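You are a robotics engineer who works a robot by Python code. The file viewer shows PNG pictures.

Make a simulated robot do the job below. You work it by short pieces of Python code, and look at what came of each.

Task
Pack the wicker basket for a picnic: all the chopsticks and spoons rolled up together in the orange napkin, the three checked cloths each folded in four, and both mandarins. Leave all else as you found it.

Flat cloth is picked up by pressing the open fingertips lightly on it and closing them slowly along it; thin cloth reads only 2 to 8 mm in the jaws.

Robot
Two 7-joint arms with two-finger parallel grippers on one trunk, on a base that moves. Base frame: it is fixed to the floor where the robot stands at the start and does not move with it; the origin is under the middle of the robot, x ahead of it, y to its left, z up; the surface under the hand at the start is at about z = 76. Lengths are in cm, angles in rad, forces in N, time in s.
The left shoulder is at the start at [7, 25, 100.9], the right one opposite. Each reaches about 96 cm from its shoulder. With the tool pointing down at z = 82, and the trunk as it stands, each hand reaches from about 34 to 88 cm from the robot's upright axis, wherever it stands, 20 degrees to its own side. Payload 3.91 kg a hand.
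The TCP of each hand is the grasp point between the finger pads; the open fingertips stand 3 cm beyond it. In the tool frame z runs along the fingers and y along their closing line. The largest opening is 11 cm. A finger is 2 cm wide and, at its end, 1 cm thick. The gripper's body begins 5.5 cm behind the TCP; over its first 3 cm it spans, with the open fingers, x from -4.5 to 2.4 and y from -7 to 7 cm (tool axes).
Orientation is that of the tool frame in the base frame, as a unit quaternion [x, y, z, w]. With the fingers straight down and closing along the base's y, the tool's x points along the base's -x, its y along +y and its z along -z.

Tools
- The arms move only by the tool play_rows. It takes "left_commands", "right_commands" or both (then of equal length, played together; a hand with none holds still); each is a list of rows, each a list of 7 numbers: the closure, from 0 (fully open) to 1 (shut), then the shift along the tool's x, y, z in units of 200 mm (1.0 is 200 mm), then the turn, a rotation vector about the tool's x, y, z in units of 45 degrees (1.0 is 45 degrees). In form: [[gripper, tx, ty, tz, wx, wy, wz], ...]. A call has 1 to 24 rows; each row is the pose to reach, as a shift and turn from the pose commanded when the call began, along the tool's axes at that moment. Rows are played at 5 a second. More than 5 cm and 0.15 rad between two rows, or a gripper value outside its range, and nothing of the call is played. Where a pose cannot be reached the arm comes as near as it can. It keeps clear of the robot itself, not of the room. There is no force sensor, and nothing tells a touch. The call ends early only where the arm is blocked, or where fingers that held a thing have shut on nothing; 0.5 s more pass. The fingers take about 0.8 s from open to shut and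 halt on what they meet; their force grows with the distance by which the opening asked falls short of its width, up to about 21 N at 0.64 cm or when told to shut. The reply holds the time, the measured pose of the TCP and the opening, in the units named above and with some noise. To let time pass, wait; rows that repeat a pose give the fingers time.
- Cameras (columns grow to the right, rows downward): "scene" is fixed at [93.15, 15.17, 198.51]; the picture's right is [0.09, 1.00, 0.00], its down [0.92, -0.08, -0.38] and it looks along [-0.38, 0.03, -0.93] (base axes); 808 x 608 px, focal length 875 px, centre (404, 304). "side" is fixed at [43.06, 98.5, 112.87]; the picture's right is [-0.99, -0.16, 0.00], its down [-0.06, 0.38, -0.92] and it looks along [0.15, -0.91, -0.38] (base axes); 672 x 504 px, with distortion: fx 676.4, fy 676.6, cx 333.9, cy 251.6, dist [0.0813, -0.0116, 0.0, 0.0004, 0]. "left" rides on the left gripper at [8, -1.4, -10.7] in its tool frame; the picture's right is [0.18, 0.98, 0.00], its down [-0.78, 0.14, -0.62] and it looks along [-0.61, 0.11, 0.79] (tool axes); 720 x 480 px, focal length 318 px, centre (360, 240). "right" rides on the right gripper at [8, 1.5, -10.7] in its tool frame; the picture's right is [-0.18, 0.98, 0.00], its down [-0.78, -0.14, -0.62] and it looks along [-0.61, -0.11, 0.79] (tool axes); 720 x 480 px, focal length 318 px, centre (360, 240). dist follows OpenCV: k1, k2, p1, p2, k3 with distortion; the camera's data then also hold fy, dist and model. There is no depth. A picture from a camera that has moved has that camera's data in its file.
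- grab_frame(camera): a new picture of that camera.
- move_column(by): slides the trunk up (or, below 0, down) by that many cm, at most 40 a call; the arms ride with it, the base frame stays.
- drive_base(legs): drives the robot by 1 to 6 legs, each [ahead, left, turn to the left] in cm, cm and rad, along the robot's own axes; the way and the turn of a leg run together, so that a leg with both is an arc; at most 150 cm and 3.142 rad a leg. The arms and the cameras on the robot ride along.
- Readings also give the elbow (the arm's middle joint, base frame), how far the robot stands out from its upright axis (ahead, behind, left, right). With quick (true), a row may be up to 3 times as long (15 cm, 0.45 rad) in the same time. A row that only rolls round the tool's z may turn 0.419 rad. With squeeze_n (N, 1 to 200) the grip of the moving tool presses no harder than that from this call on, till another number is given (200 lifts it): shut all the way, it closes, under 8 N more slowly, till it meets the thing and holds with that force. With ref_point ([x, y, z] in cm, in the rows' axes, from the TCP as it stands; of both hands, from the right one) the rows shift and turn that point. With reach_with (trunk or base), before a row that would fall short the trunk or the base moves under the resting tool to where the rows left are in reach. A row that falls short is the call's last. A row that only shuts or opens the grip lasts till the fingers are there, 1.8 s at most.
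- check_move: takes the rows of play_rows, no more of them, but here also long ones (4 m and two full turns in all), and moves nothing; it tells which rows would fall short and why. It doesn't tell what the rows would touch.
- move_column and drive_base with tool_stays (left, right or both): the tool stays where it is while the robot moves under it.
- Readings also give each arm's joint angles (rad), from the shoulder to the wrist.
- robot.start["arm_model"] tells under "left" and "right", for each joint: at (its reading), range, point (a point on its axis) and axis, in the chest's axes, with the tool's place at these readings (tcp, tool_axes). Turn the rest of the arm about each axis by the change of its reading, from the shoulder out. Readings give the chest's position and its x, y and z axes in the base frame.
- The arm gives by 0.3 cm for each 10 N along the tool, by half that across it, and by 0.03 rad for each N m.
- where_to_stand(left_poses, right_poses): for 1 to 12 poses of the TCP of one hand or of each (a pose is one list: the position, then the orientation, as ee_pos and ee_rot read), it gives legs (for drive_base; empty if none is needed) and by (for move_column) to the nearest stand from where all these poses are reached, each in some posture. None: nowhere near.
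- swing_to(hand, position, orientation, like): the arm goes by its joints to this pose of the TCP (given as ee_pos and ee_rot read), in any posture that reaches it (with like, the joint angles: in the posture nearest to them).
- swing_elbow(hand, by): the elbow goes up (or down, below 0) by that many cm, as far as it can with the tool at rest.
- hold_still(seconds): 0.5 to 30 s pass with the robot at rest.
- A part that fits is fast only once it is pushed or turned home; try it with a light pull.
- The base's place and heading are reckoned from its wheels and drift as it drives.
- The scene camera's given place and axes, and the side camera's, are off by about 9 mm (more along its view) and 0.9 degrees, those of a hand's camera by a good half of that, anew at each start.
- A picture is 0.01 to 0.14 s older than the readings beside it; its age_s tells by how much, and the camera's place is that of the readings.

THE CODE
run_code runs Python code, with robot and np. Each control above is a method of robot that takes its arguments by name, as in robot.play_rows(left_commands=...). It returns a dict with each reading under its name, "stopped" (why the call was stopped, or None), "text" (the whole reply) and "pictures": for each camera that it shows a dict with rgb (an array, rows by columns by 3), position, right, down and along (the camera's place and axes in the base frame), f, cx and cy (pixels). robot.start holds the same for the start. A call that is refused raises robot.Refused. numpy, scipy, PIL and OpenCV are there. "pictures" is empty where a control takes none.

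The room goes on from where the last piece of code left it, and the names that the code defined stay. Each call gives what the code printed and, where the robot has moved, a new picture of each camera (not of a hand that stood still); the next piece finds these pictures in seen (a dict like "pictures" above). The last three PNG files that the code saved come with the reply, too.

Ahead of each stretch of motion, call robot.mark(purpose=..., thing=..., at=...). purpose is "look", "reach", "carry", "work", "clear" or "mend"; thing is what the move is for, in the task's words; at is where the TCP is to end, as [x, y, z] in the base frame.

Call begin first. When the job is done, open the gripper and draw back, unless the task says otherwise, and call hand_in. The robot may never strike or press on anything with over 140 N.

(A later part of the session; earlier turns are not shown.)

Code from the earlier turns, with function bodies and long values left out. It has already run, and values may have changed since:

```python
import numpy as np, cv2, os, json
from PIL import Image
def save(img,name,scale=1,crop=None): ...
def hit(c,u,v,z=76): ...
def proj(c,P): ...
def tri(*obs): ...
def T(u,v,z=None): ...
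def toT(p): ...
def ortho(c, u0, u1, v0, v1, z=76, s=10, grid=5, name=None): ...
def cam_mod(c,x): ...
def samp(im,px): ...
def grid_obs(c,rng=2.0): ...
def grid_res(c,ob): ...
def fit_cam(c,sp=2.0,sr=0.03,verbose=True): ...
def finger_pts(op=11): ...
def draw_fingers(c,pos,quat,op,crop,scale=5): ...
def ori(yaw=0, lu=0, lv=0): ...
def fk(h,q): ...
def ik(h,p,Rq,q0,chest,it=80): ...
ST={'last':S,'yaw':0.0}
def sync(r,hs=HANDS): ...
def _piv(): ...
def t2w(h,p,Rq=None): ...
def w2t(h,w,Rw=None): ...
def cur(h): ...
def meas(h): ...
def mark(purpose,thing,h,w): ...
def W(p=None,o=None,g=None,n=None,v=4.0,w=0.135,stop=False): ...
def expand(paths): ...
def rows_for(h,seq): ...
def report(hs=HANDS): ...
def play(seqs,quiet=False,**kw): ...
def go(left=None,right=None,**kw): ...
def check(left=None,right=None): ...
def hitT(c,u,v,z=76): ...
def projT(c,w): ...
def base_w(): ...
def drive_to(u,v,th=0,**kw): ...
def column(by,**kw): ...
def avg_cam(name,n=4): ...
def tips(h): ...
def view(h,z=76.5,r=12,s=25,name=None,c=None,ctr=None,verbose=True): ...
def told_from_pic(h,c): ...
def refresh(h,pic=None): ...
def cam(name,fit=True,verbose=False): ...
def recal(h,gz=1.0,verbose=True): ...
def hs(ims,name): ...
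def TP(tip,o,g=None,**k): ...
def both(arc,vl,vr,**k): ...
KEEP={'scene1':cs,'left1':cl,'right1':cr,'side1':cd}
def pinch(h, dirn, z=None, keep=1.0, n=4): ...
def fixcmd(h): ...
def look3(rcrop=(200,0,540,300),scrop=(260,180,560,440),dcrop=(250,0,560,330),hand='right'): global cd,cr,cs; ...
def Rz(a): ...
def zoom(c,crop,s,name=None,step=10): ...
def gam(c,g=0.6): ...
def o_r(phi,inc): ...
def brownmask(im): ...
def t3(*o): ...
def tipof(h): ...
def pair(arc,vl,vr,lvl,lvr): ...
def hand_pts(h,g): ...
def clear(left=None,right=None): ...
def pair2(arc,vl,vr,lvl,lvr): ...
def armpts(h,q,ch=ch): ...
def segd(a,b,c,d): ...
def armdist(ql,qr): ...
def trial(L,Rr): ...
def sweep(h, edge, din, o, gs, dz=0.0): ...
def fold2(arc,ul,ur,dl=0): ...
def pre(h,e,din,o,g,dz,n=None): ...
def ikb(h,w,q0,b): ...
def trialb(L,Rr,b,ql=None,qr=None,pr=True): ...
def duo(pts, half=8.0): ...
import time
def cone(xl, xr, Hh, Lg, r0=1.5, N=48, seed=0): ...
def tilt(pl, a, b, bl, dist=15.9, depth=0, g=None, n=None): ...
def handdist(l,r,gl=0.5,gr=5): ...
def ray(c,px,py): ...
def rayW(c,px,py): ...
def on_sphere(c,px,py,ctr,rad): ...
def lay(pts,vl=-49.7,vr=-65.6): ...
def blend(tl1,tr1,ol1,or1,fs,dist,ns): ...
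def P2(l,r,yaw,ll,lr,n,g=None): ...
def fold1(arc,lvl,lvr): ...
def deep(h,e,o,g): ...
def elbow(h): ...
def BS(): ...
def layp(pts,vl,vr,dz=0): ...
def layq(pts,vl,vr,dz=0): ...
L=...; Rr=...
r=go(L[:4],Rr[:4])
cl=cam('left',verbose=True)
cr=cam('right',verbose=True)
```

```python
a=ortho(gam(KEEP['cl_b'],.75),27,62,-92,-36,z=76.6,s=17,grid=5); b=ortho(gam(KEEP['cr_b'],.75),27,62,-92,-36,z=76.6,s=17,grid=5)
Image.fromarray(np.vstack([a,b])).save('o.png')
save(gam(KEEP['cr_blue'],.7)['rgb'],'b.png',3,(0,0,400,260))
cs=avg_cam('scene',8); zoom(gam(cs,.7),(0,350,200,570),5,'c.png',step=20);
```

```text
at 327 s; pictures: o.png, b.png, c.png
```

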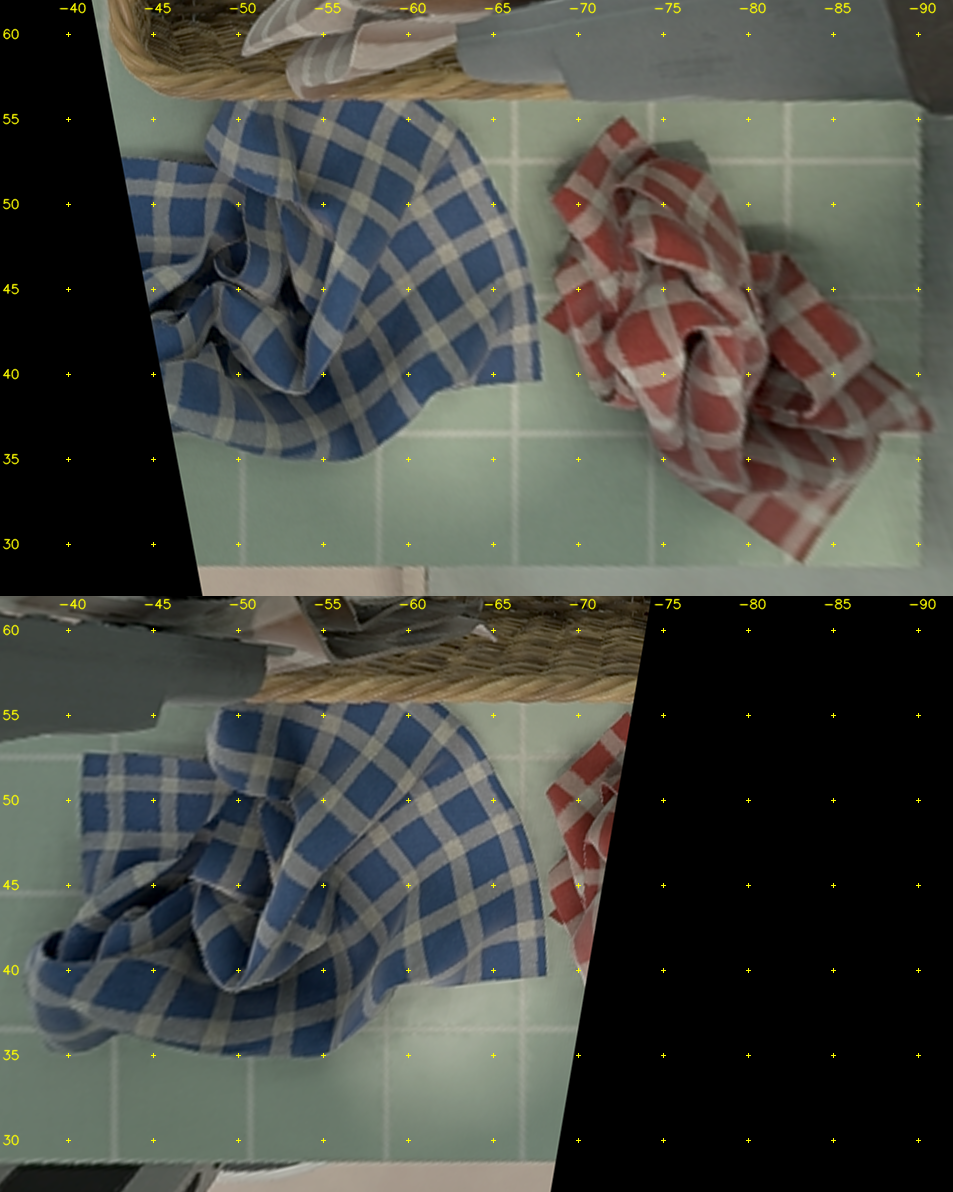

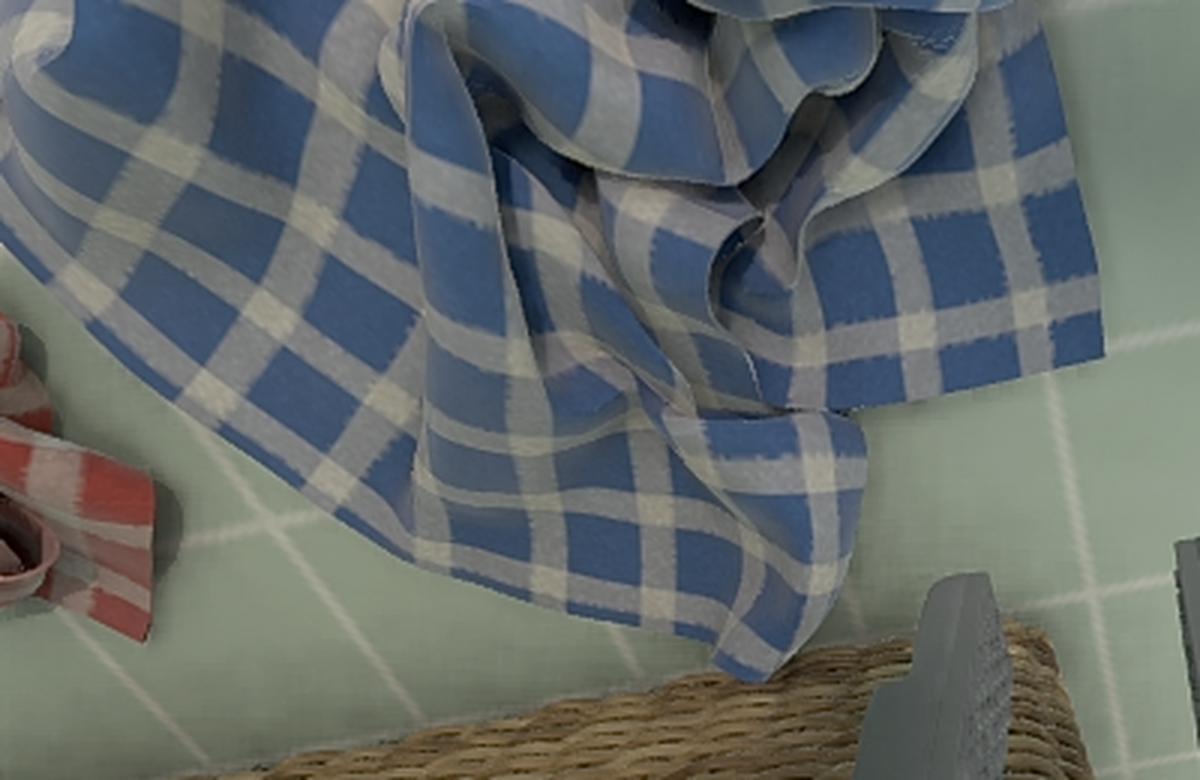

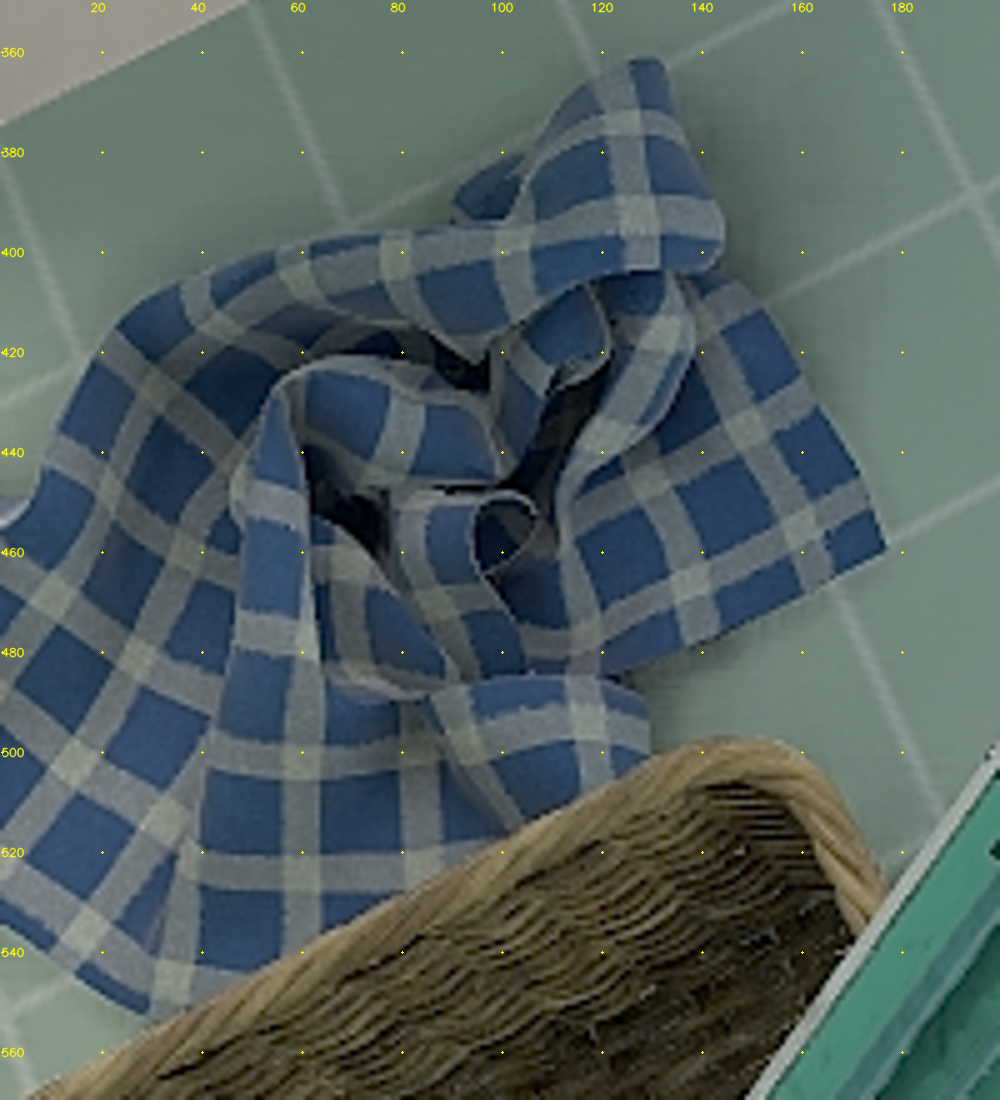

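```python
L=[TP([73,-48,96],ori(-90,0,3),2.8)]; Rr=[TP([70,-65,96],ori(70,2,0),2.8)]
check(L,Rr); clear(L,Rr); trialb(L,Rr,BS())
mark('clear','brown checked cloth','right',Rr[-1]['p'])
r=go(L,Rr); print(elbow('right'))
cl=avg_cam('left',3); cr=avg_cam('right',3); KEEP['brown_in']=(cl,cr)
mark('reach','blue checked cloth','right',[51.5,-41.5,79.1])
r=drive_to(2.3,-18.2,0.0)
cl=recal('left'); cr=recal('right'); report(); print(base_w(),cl.get('rot_err'),cr.get('rot_err'))
```

```text
4 rows: every row is in reach
left tips over table 11.6 body 19.8 mandarin 23.7 basket 4.0
right tips over table 11.6 body 19.7 mandarin 38.5 basket 9.3
   [ 73. -48.  99.] eL 0.0 eR 0.0 d 17.7 q2,q4 L [0.18 1.25] R [0.53 1.3 ] elb [ 65. -11. 117.] [ 36. -78. 118.]
t 328.5 rows 4
left at [ 73.21 -48.05  98.86] err [ 0.21 -0.21 -0.13] rot err 0.003 open 2.84 q [ 1.9   0.11 -1.96  1.24  2.   -1.32 -0.21]
right at [ 70.27 -65.13  98.79] err [ 0.17 -0.13 -0.21] rot err 0.004 open 2.74 q [ 1.77  0.55 -1.76  1.35  1.76 -1.56 -0.79]
[ 36.   -78.58 119.37]
stopped None t 330.4 base (array([  2.85, -17.77]), np.float64(-0.00033231299858237995))
n 155 med 0.05 dpos(T) [ 0.2   0.41 -0.18] drot deg [-0.03  0.23 -0.21]
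left tcp by grid [ 69.06 -21.08  98.8 ] minus believed [ 0.14  0.39 -0.19]
n 207 med 0.03 dpos(T) [ 0.01  0.68 -0.01] drot deg [-0.75 -0.59 -0.03]
right tcp by grid [ 71.81 -37.91  98.92] minus believed [ 0.13  0.54 -0.11]
left at [ 69.06 -21.08  98.8 ] err [ 0.02 -0.05  0.01] rot err 0.001 open 2.84 q [ 1.9   0.11 -1.95  1.24  2.   -1.32 -0.21]
right at [ 71.81 -37.91  98.92] err [-0.06  0.15  0.03] rot err 0.003 open 2.74 q [ 1.77  0.55 -1.75  1.35  1.76 -1.56 -0.79]
(array([  2.99, -17.31]), np.float64(-0.00033231299858237995)) [-0.03  0.23 -0.21] [-0.75 -0.59 -0.03]
at 330 s; pictures: scene, right, left, side
```

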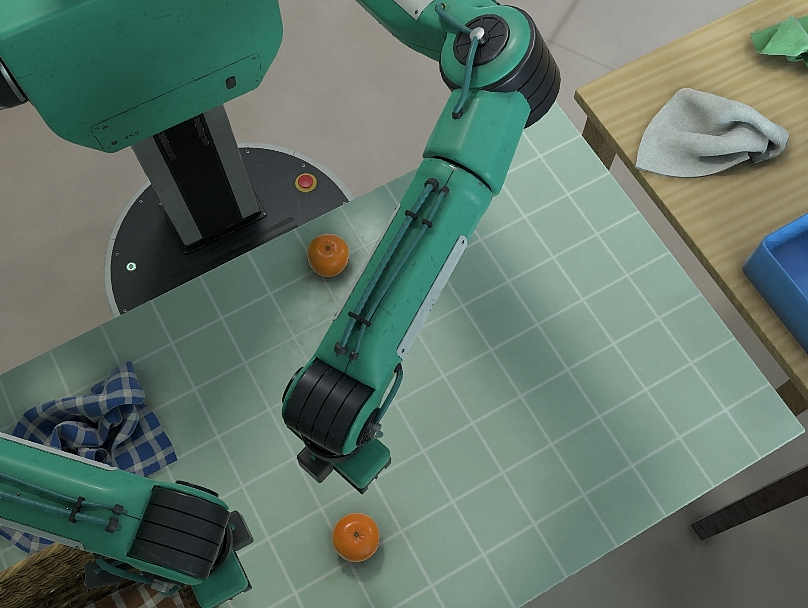

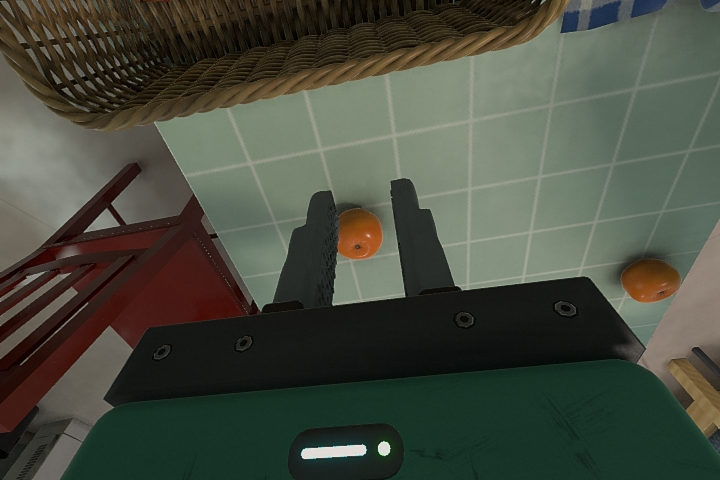

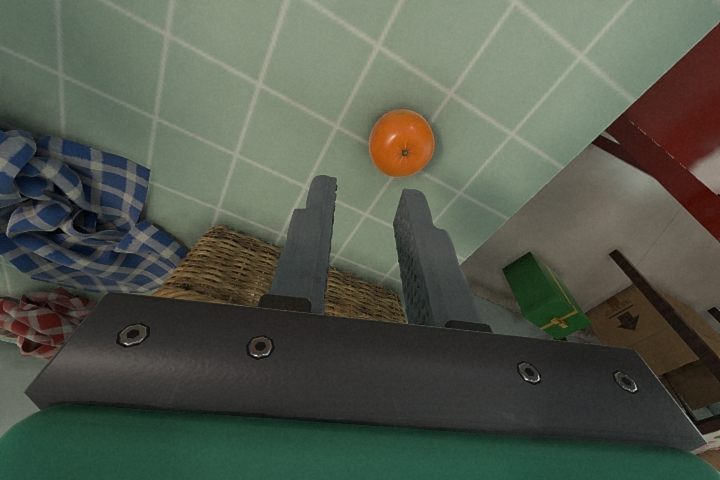

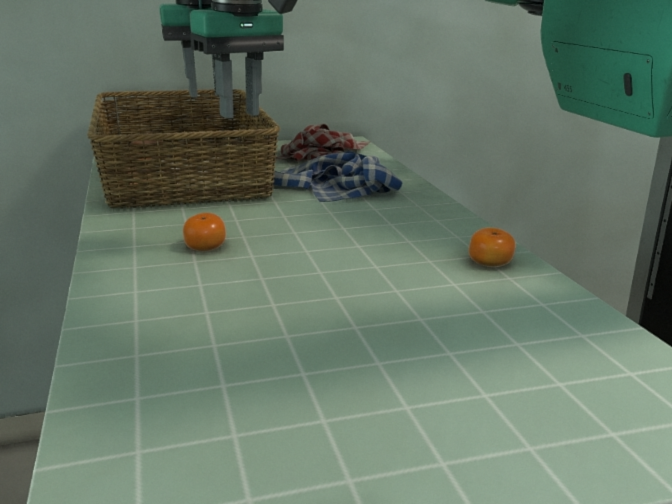

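```python
L=[TP([62,-8,95],ori(-90,0,15),4.0),TP([54,2,93],ori(-90,0,30),4.0),TP([52,4,92],ori(-90,0,35),4.0)]
Rr=[TP([60,-37,94],ori(35,0,0),3.2),TP([53,-40,87],ori(-12,0,0),3.2),TP([52.0,-41.6,81],ori(-25,0,0),3.2)]
check(L,Rr); clear(L,Rr); trialb(L,Rr,BS())
r=go(L,Rr)
cr=recal('right'); cl=recal('left')
view('right',c=cr,z=76.2,r=7,s=50,name='o.png');
```

```text
17 rows: every row is in reach
left tips over table 15.4 body 21.3 mandarin 15.0 basket 23.5
right tips over table 5.0 body 13.5 mandarin 18.9 basket 2.9
   [62. -7. 98.] eL 0.0 eR 0.0 d 31.7 q2,q4 L [0.64 1.73] R [0.75 1.82] elb [ 43.  30. 114.] [ 40. -68. 117.]
   [54.  4. 96.] eL 0.0 eR 0.0 d 47.0 q2,q4 L [1.06 2.02] R [0.91 2.06] elb [ 31.  41. 108.] [ 36. -73. 112.]
   [52.  6. 94.] eL 0.0 eR 0.0 d 51.3 q2,q4 L [1.15 2.06] R [0.95 2.06] elb [ 27.  43. 106.] [ 34. -74. 108.]
t 334.8 rows 17
left at [52.14  5.77 94.41] err [ 0.14  0.05 -0.05] rot err 0.001 open 4.03 q [ 1.78  1.17 -1.88  2.06  2.04 -0.98 -0.86]
right at [ 52.04 -41.59  83.86] err [ 0.04  0.01 -0.14] rot err 0.006 open 3.04 q [ 1.68  0.89 -1.98  2.06  1.47 -1.26  1.6 ]
n 62 med 0.06 dpos(T) [-0.13  0.27 -0.24] drot deg [-0.22 -0.18  0.12]
right tcp by grid [ 51.95 -41.36  83.7 ] minus believed [-0.09  0.24 -0.2 ]
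n 311 med 0.03 dpos(T) [-0.12  0.39 -0.09] drot deg [-0.13  0.53 -0.42]
left tcp by grid [51.93  6.08 94.39] minus believed [-0.24  0.37 -0.08]
at 335 s; pictures: scene, right, left, side, o.png
```

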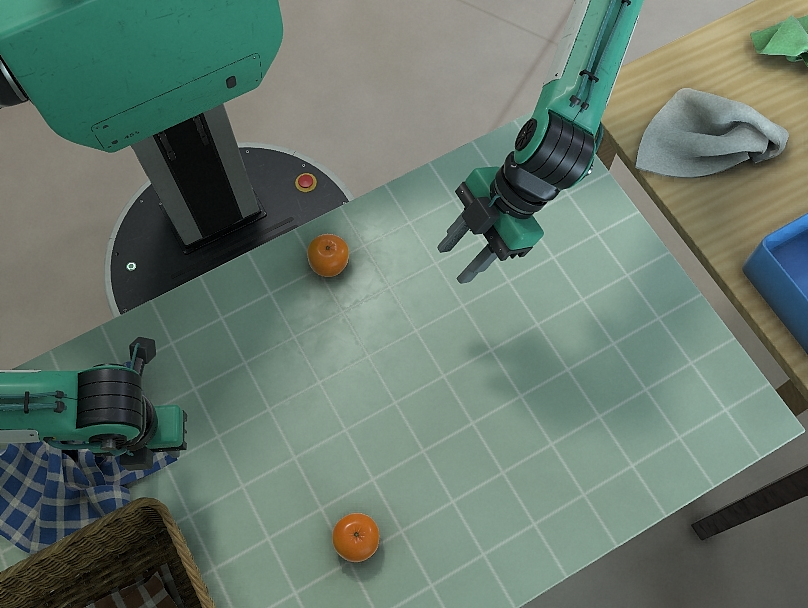

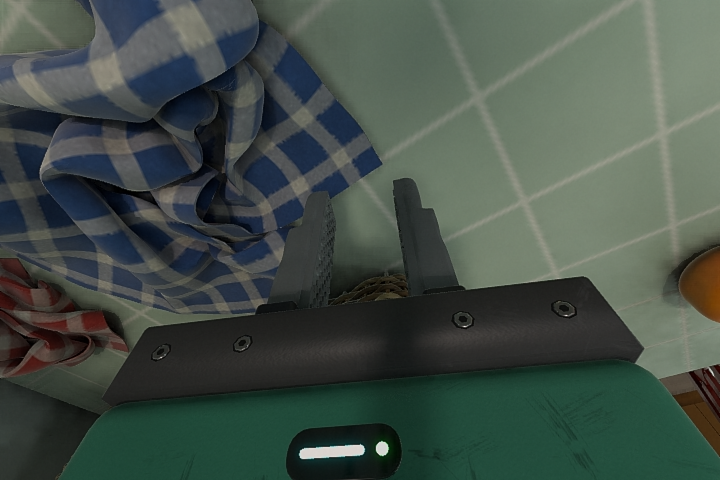

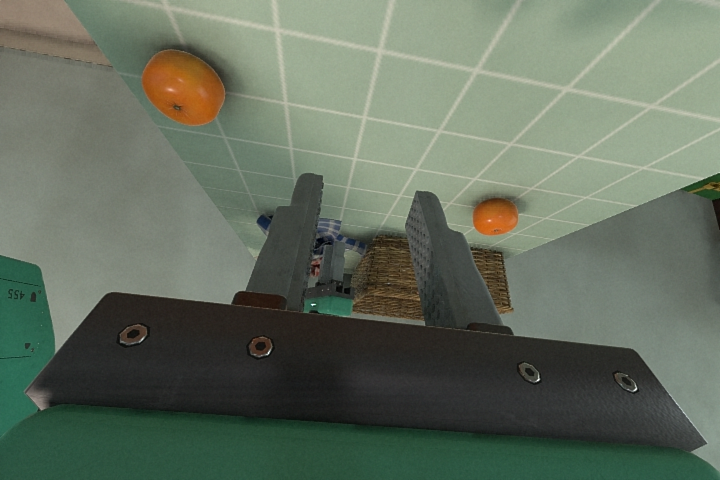

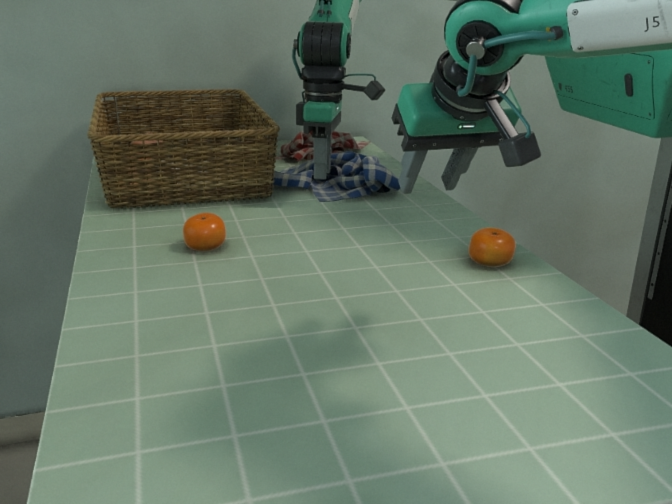

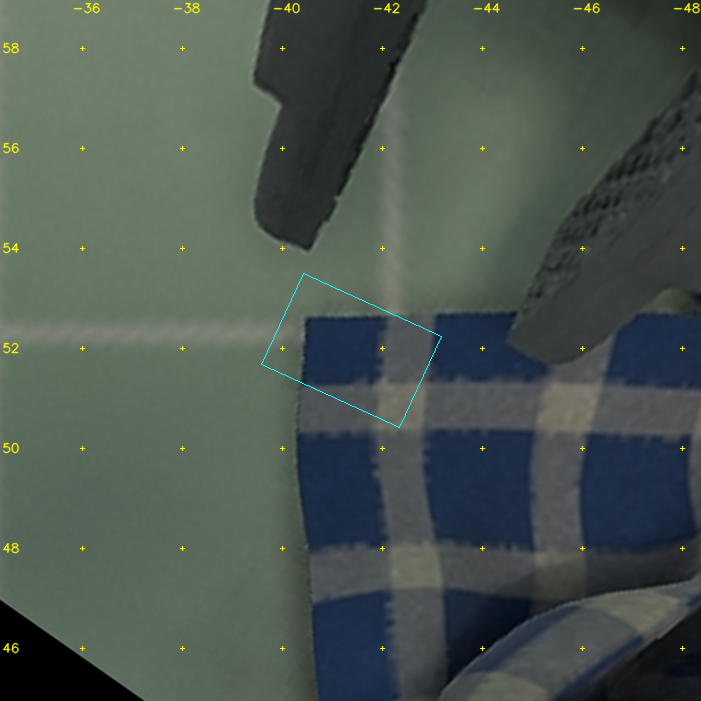

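```python
o=Rz(-25)*ori(0,0,1.5); din=-np.array([np.sin(np.radians(25)),np.cos(np.radians(25))]); e=np.array([51.15,-42.88,76.03])
def tpinch(h,e,din,o,g,hov=1.6):
    return sweep(h,e,din,o,[(g,None)],hov)+sweep(h,e,din,o,[(g,2),(0.6,5)])+sweep(h,e,din,o,[(0,1)],0.05)+sweep(h,e,din,o,[(0,2)],0.35)+sweep(h,e,din,o,[(0,2)],1.5)
Rr=tpinch('right',e,din,o,3.05); clear(None,Rr)
r=go(None,Rr)
cr=cam('right'); zoom(gam(cr,.7),(260,100,460,260),5,'b.png',step=20);
```

```text
right tips over table -0.1 body 8.3 mandarin 19.2 basket 2.7
t 338.6 rows 13
right at [ 51.3  -42.61  80.42] err [ 0.03 -0.   -0.1 ] rot err 0.006 open 0.79 q [ 1.63  0.9  -2.02  2.05  1.41 -1.23  1.61]
at 339 s; pictures: scene, right, side, b.png
```

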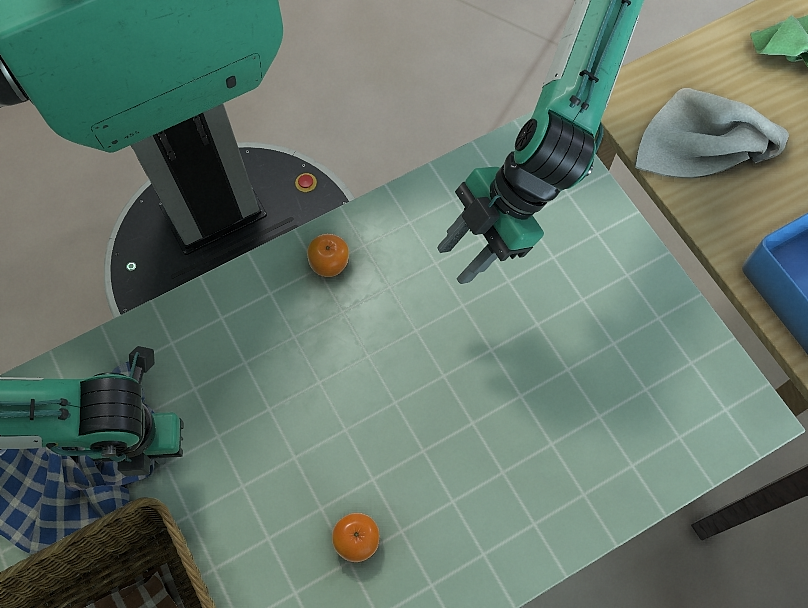

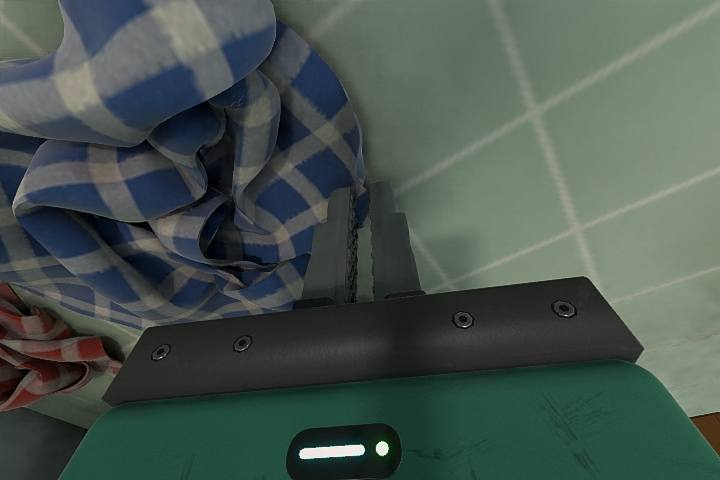

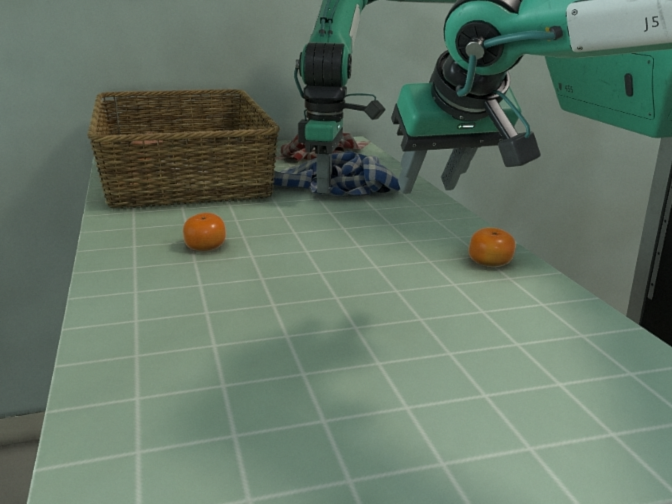

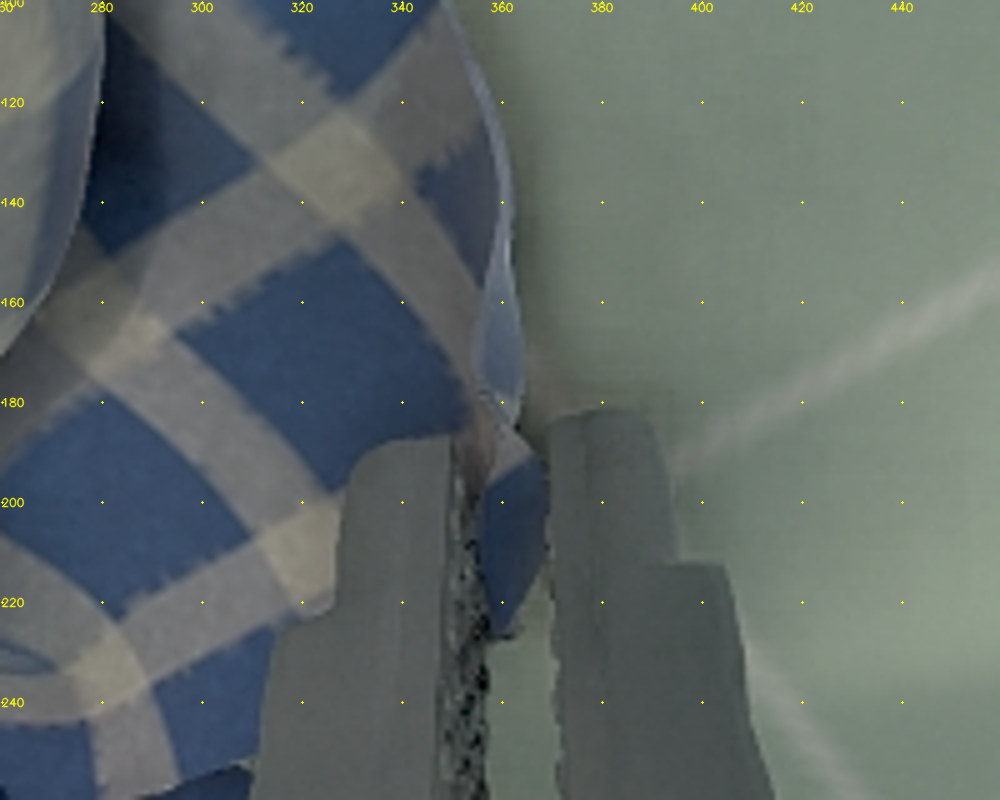

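```python
Rr=[TP([50.5,-43.5,82],ori(-28,0,1),n=3),TP([48,-46,96],ori(-45,-3,3),n=4),TP([46.5,-47,112],ori(-68,-10,8),n=5),TP([46.5,-46,126],ori(-88,-16,12),n=4)]
check(None,Rr); trialb([W(*cur('left'))]*4,Rr,BS())
mark('work','blue checked cloth','right',Rr[-1]['p'])
r=go(None,Rr); print(elbow('right'))
cd=avg_cam('side',2); save(cd['rgb'],'a.png',4,(230,0,460,230))
cl=cam('left'); save(gam(cl,.8)['rgb'],'b.png',3,(180,150,480,400))
```

```text
16 rows: every row is in reach
   [52.  6. 94.] eL 0.0 eR 0.0 d 53.3 q2,q4 L [1.18 2.06] R [1.01 2.11] elb [ 26.  44. 108.] [ 32. -75. 109.]
   [52.  6. 94.] eL 0.0 eR 0.0 d 56.1 q2,q4 L [1.16 2.06] R [1.11 2.23] elb [ 26.  44. 106.] [ 29. -77. 117.]
   [52.  6. 94.] eL 0.0 eR 0.0 d 60.2 q2,q4 L [1.15 2.06] R [1.06 2.19] elb [ 26.  44. 106.] [ 26. -76. 126.]
   [52.  6. 94.] eL 0.0 eR 0.0 d 65.0 q2,q4 L [1.15 2.06] R [0.9  1.97] elb [ 26.  44. 105.] [ 24. -72. 135.]
t 342.3 rows 16
right at [ 45.81 -45.35 128.7 ] err [ 0.12  0.03 -0.12] rot err 0.008 open 0.89 q [ 2.6   0.89 -1.81  1.97  2.03 -1.9   2.58]
[ 23.9  -72.63 135.28]
at 343 s; pictures: scene, right, side, a.png, b.png
```

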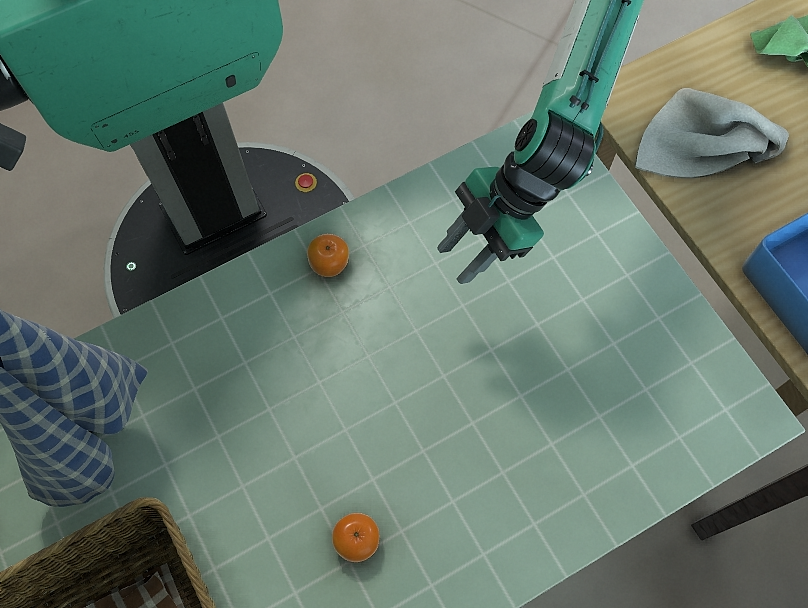

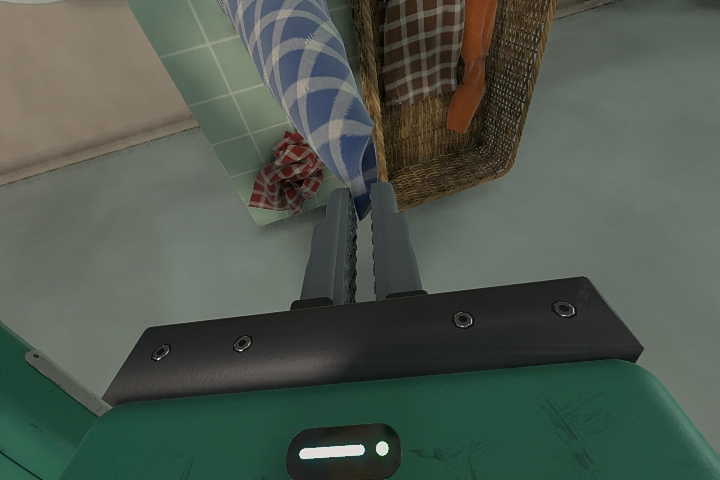

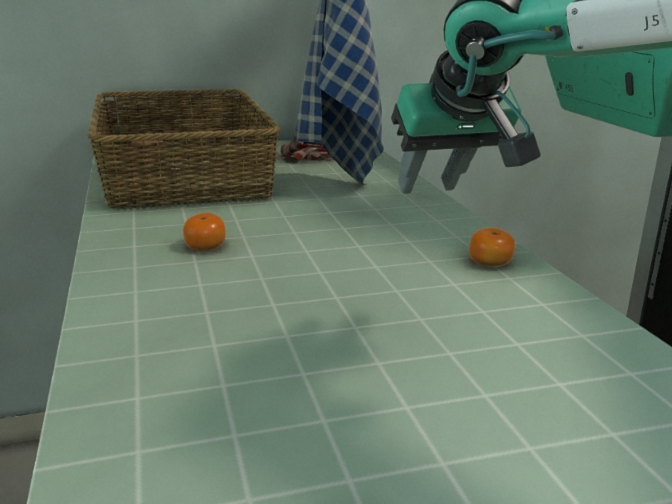

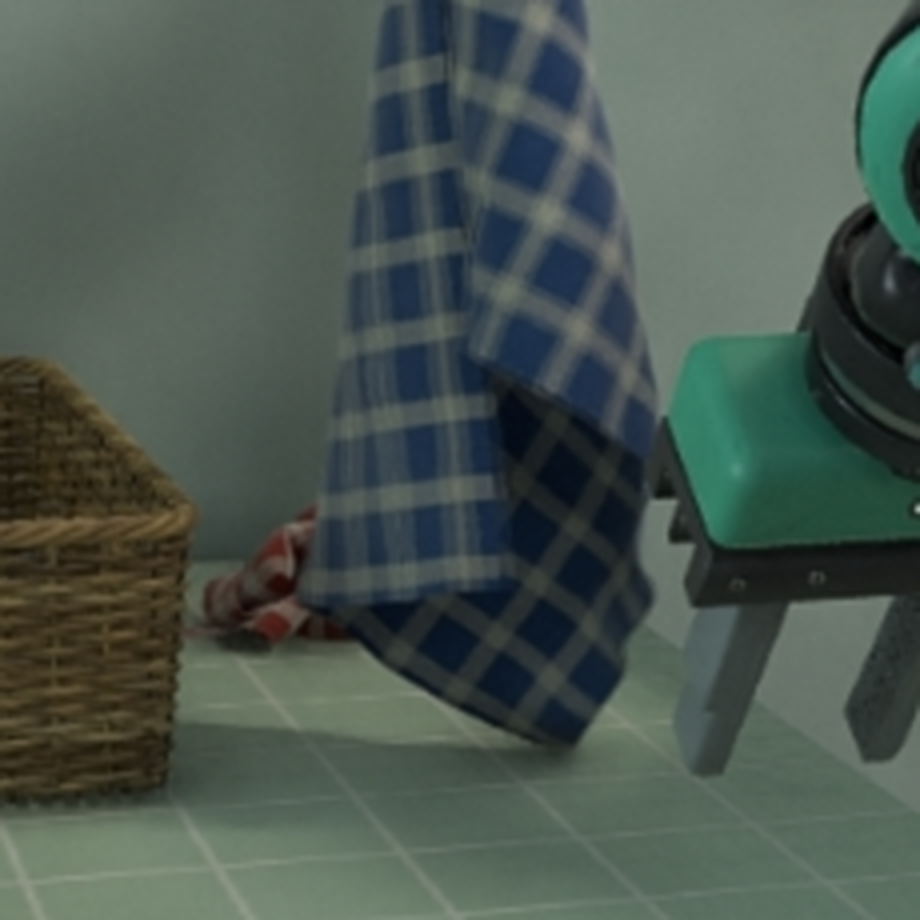

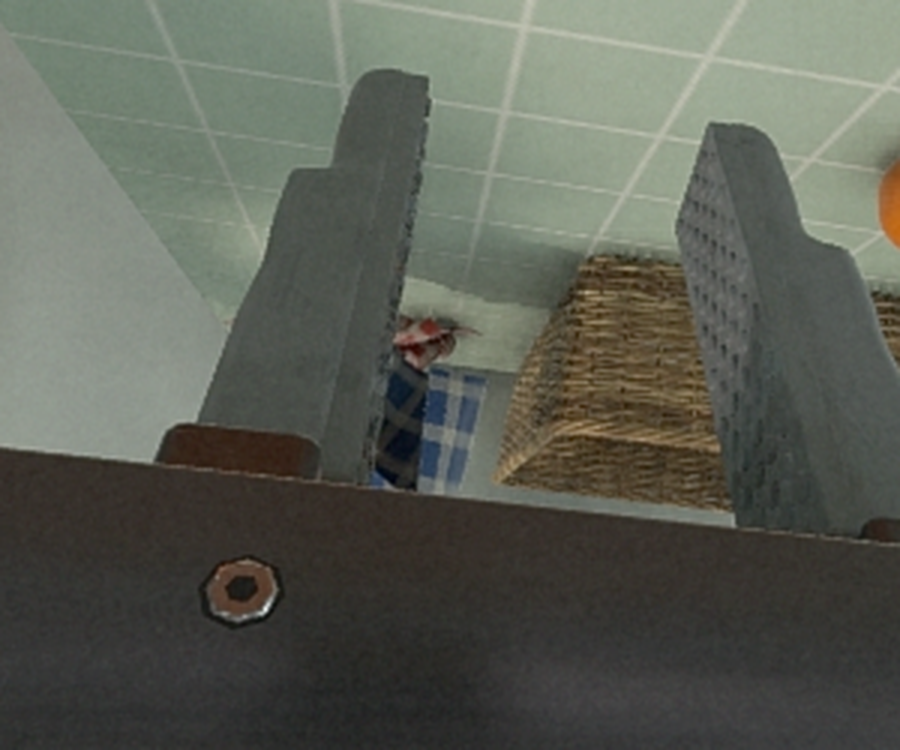

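```python
Rr=[TP([47.3,-41,120],ori(-90,-13,16),n=3),TP([48.5,-33,113],ori(-90,-9,22),n=3),TP([49.5,-22,111],ori(-90,-5,27),n=4),TP([50,-14,111],ori(-90,-4,28),n=4)]
check(None,Rr); trialb([W(*cur('left'))]*4,Rr,BS())
r=go(None,Rr); time.sleep(1.0)
cr=recal('right'); cd=avg_cam('side',2); cs=avg_cam('scene',2); cl=cam('left')
zoom(gam(cd,.8),(300,0,480,260),4,'a.png',step=20); zoom(gam(cs,.8),(180,200,420,460),4,'c.png',step=20);
save(gam(cl,.8)['rgb'],'b.png',2)
```

```text
14 rows: every row is in reach
   [52.  6. 94.] eL 0.0 eR 0.0 d 56.9 q2,q4 L [1.18 2.06] R [0.76 2.04] elb [ 26.  44. 109.] [ 27. -68. 137.]
   [52.  6. 94.] eL 0.0 eR 0.0 d 45.4 q2,q4 L [1.16 2.06] R [0.46 2.02] elb [ 26.  44. 107.] [ 32. -59. 141.]
   [52.  6. 94.] eL 0.0 eR 0.0 d 34.1 q2,q4 L [1.15 2.06] R [0.11 1.78] elb [ 26.  44. 106.] [ 36. -45. 143.]
   [52.  6. 94.] eL 0.0 eR 0.0 d 27.3 q2,q4 L [1.15 2.06] R [-0.08  1.56] elb [ 26.  44. 105.] [ 37. -37. 141.]
t 349.3 rows 14
right at [ 49.88 -12.53 113.43] err [ 0.07  0.07 -0.21] rot err 0.005 open 0.86 q [ 2.43 -0.1  -2.04  1.56  2.31 -1.66  2.88]
n 180 med 0.03 dpos(T) [-0.01  0.7   0.53] drot deg [ 0.35 -0.36  0.31]
right tcp by grid [ 49.86 -11.85 113.97] minus believed [0.09 0.73 0.44]
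at 351 s; pictures: scene, right, side, a.png, c.png, b.png
```

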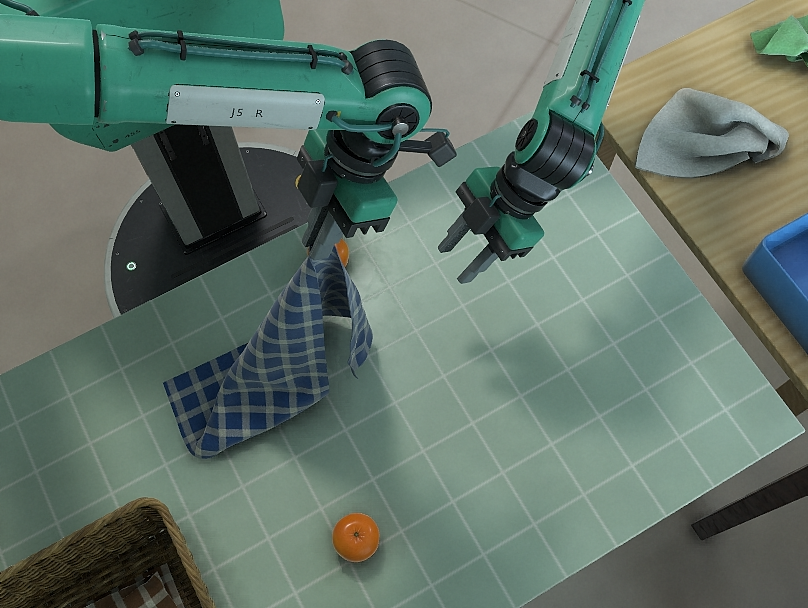

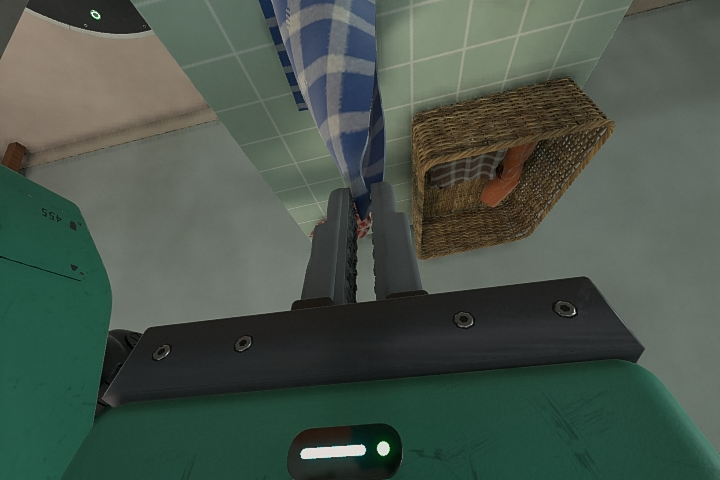

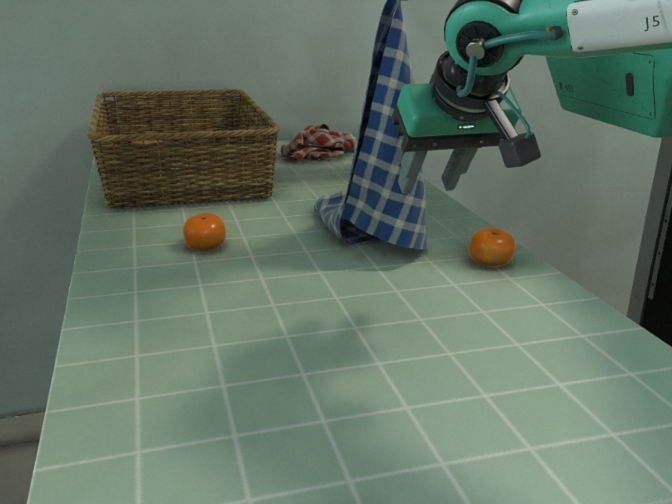

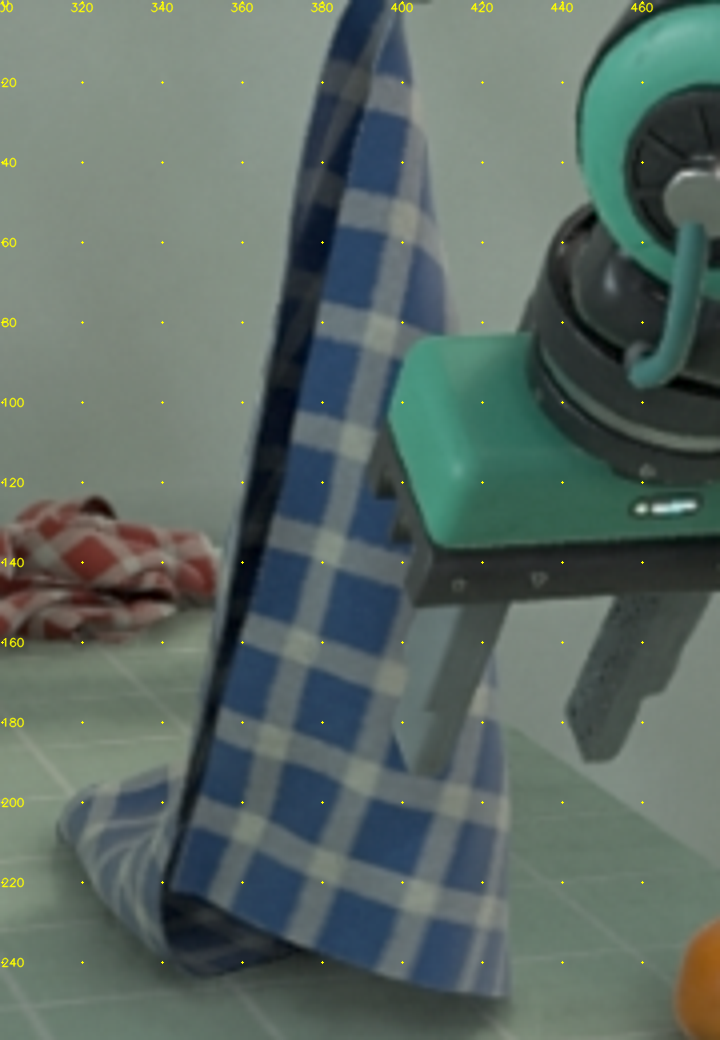

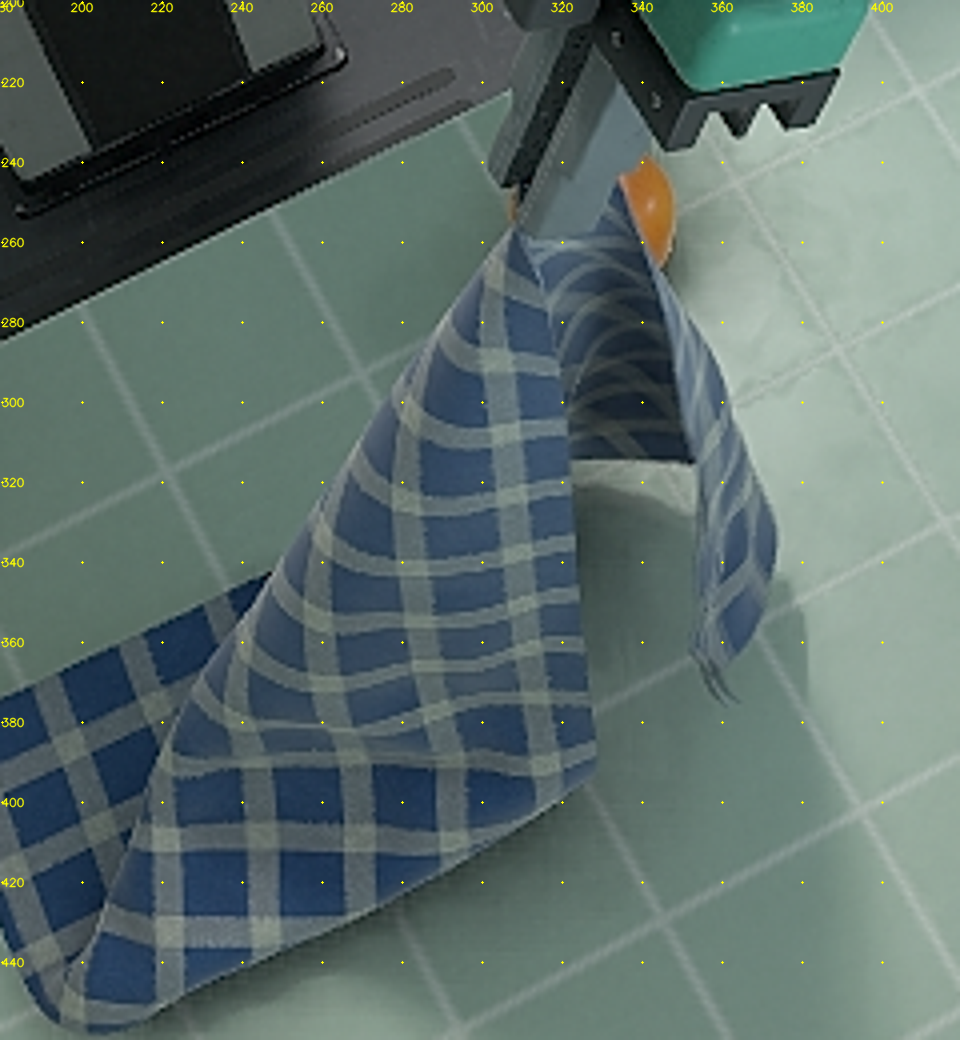

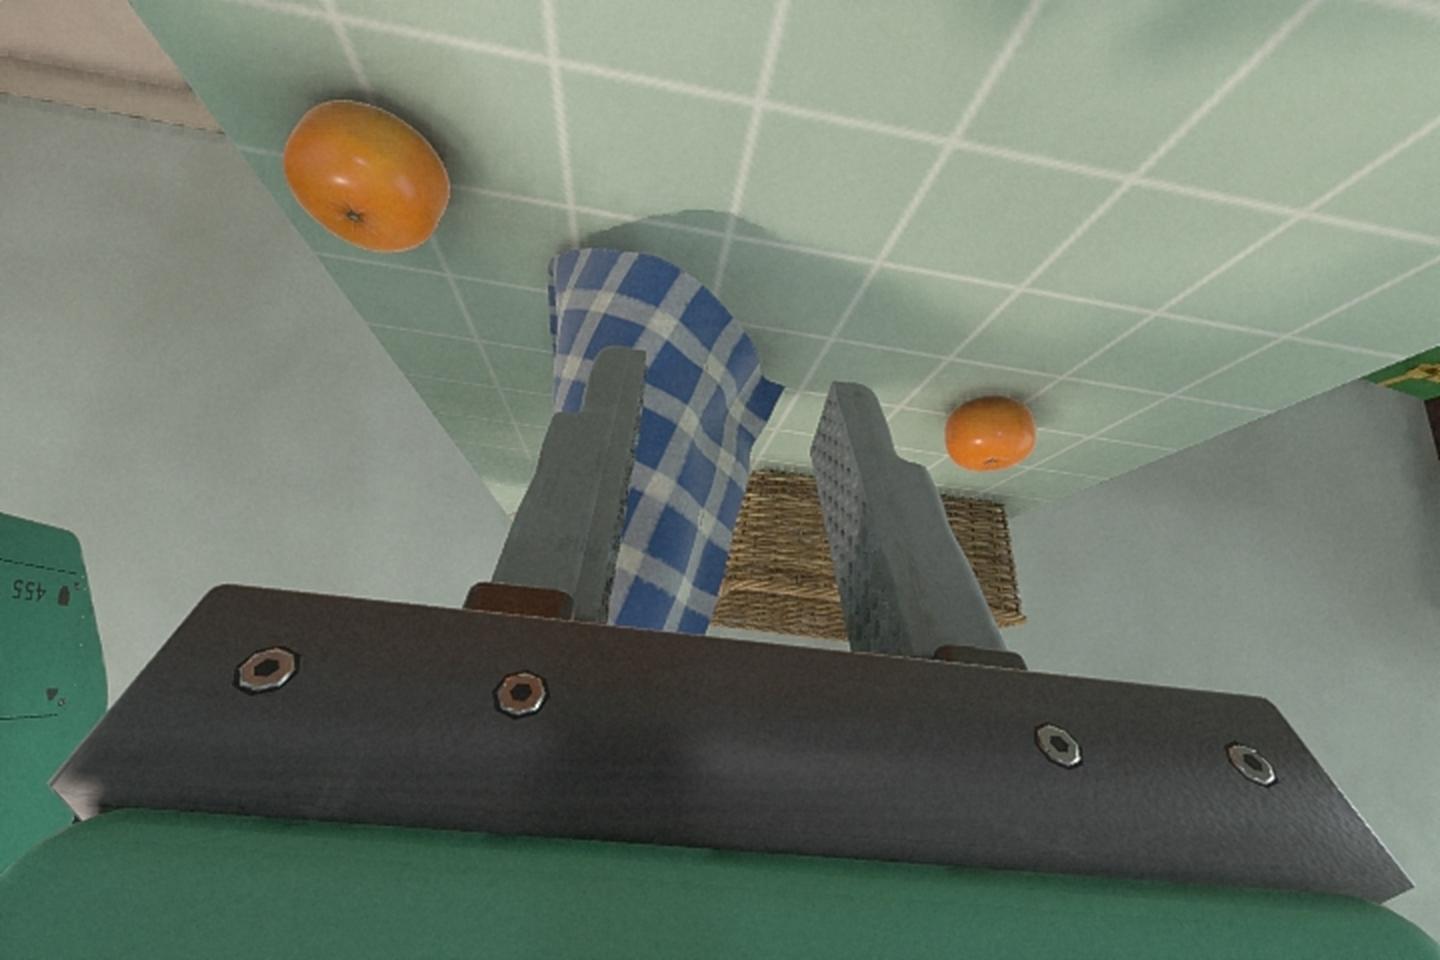

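```python
cd=cam('side'); cs=cam('scene'); cl=cam('left')
hs([zoom(gam(cd,.8),(320,170,400,260),7,step=10),zoom(gam(cs,.8),(320,310,400,400),7,step=10),zoom(gam(cl,.8),(340,150,420,240),7,step=10)],'o.png')
print(t3((cd,342,222),(cs,359,373)),tipof('right'))
```

```text
(array([ 56.23, -12.82,  82.04]), [0.29, 0.29]) [ 50.09 -13.27 111.44]
at 352 s; pictures: o.png
```

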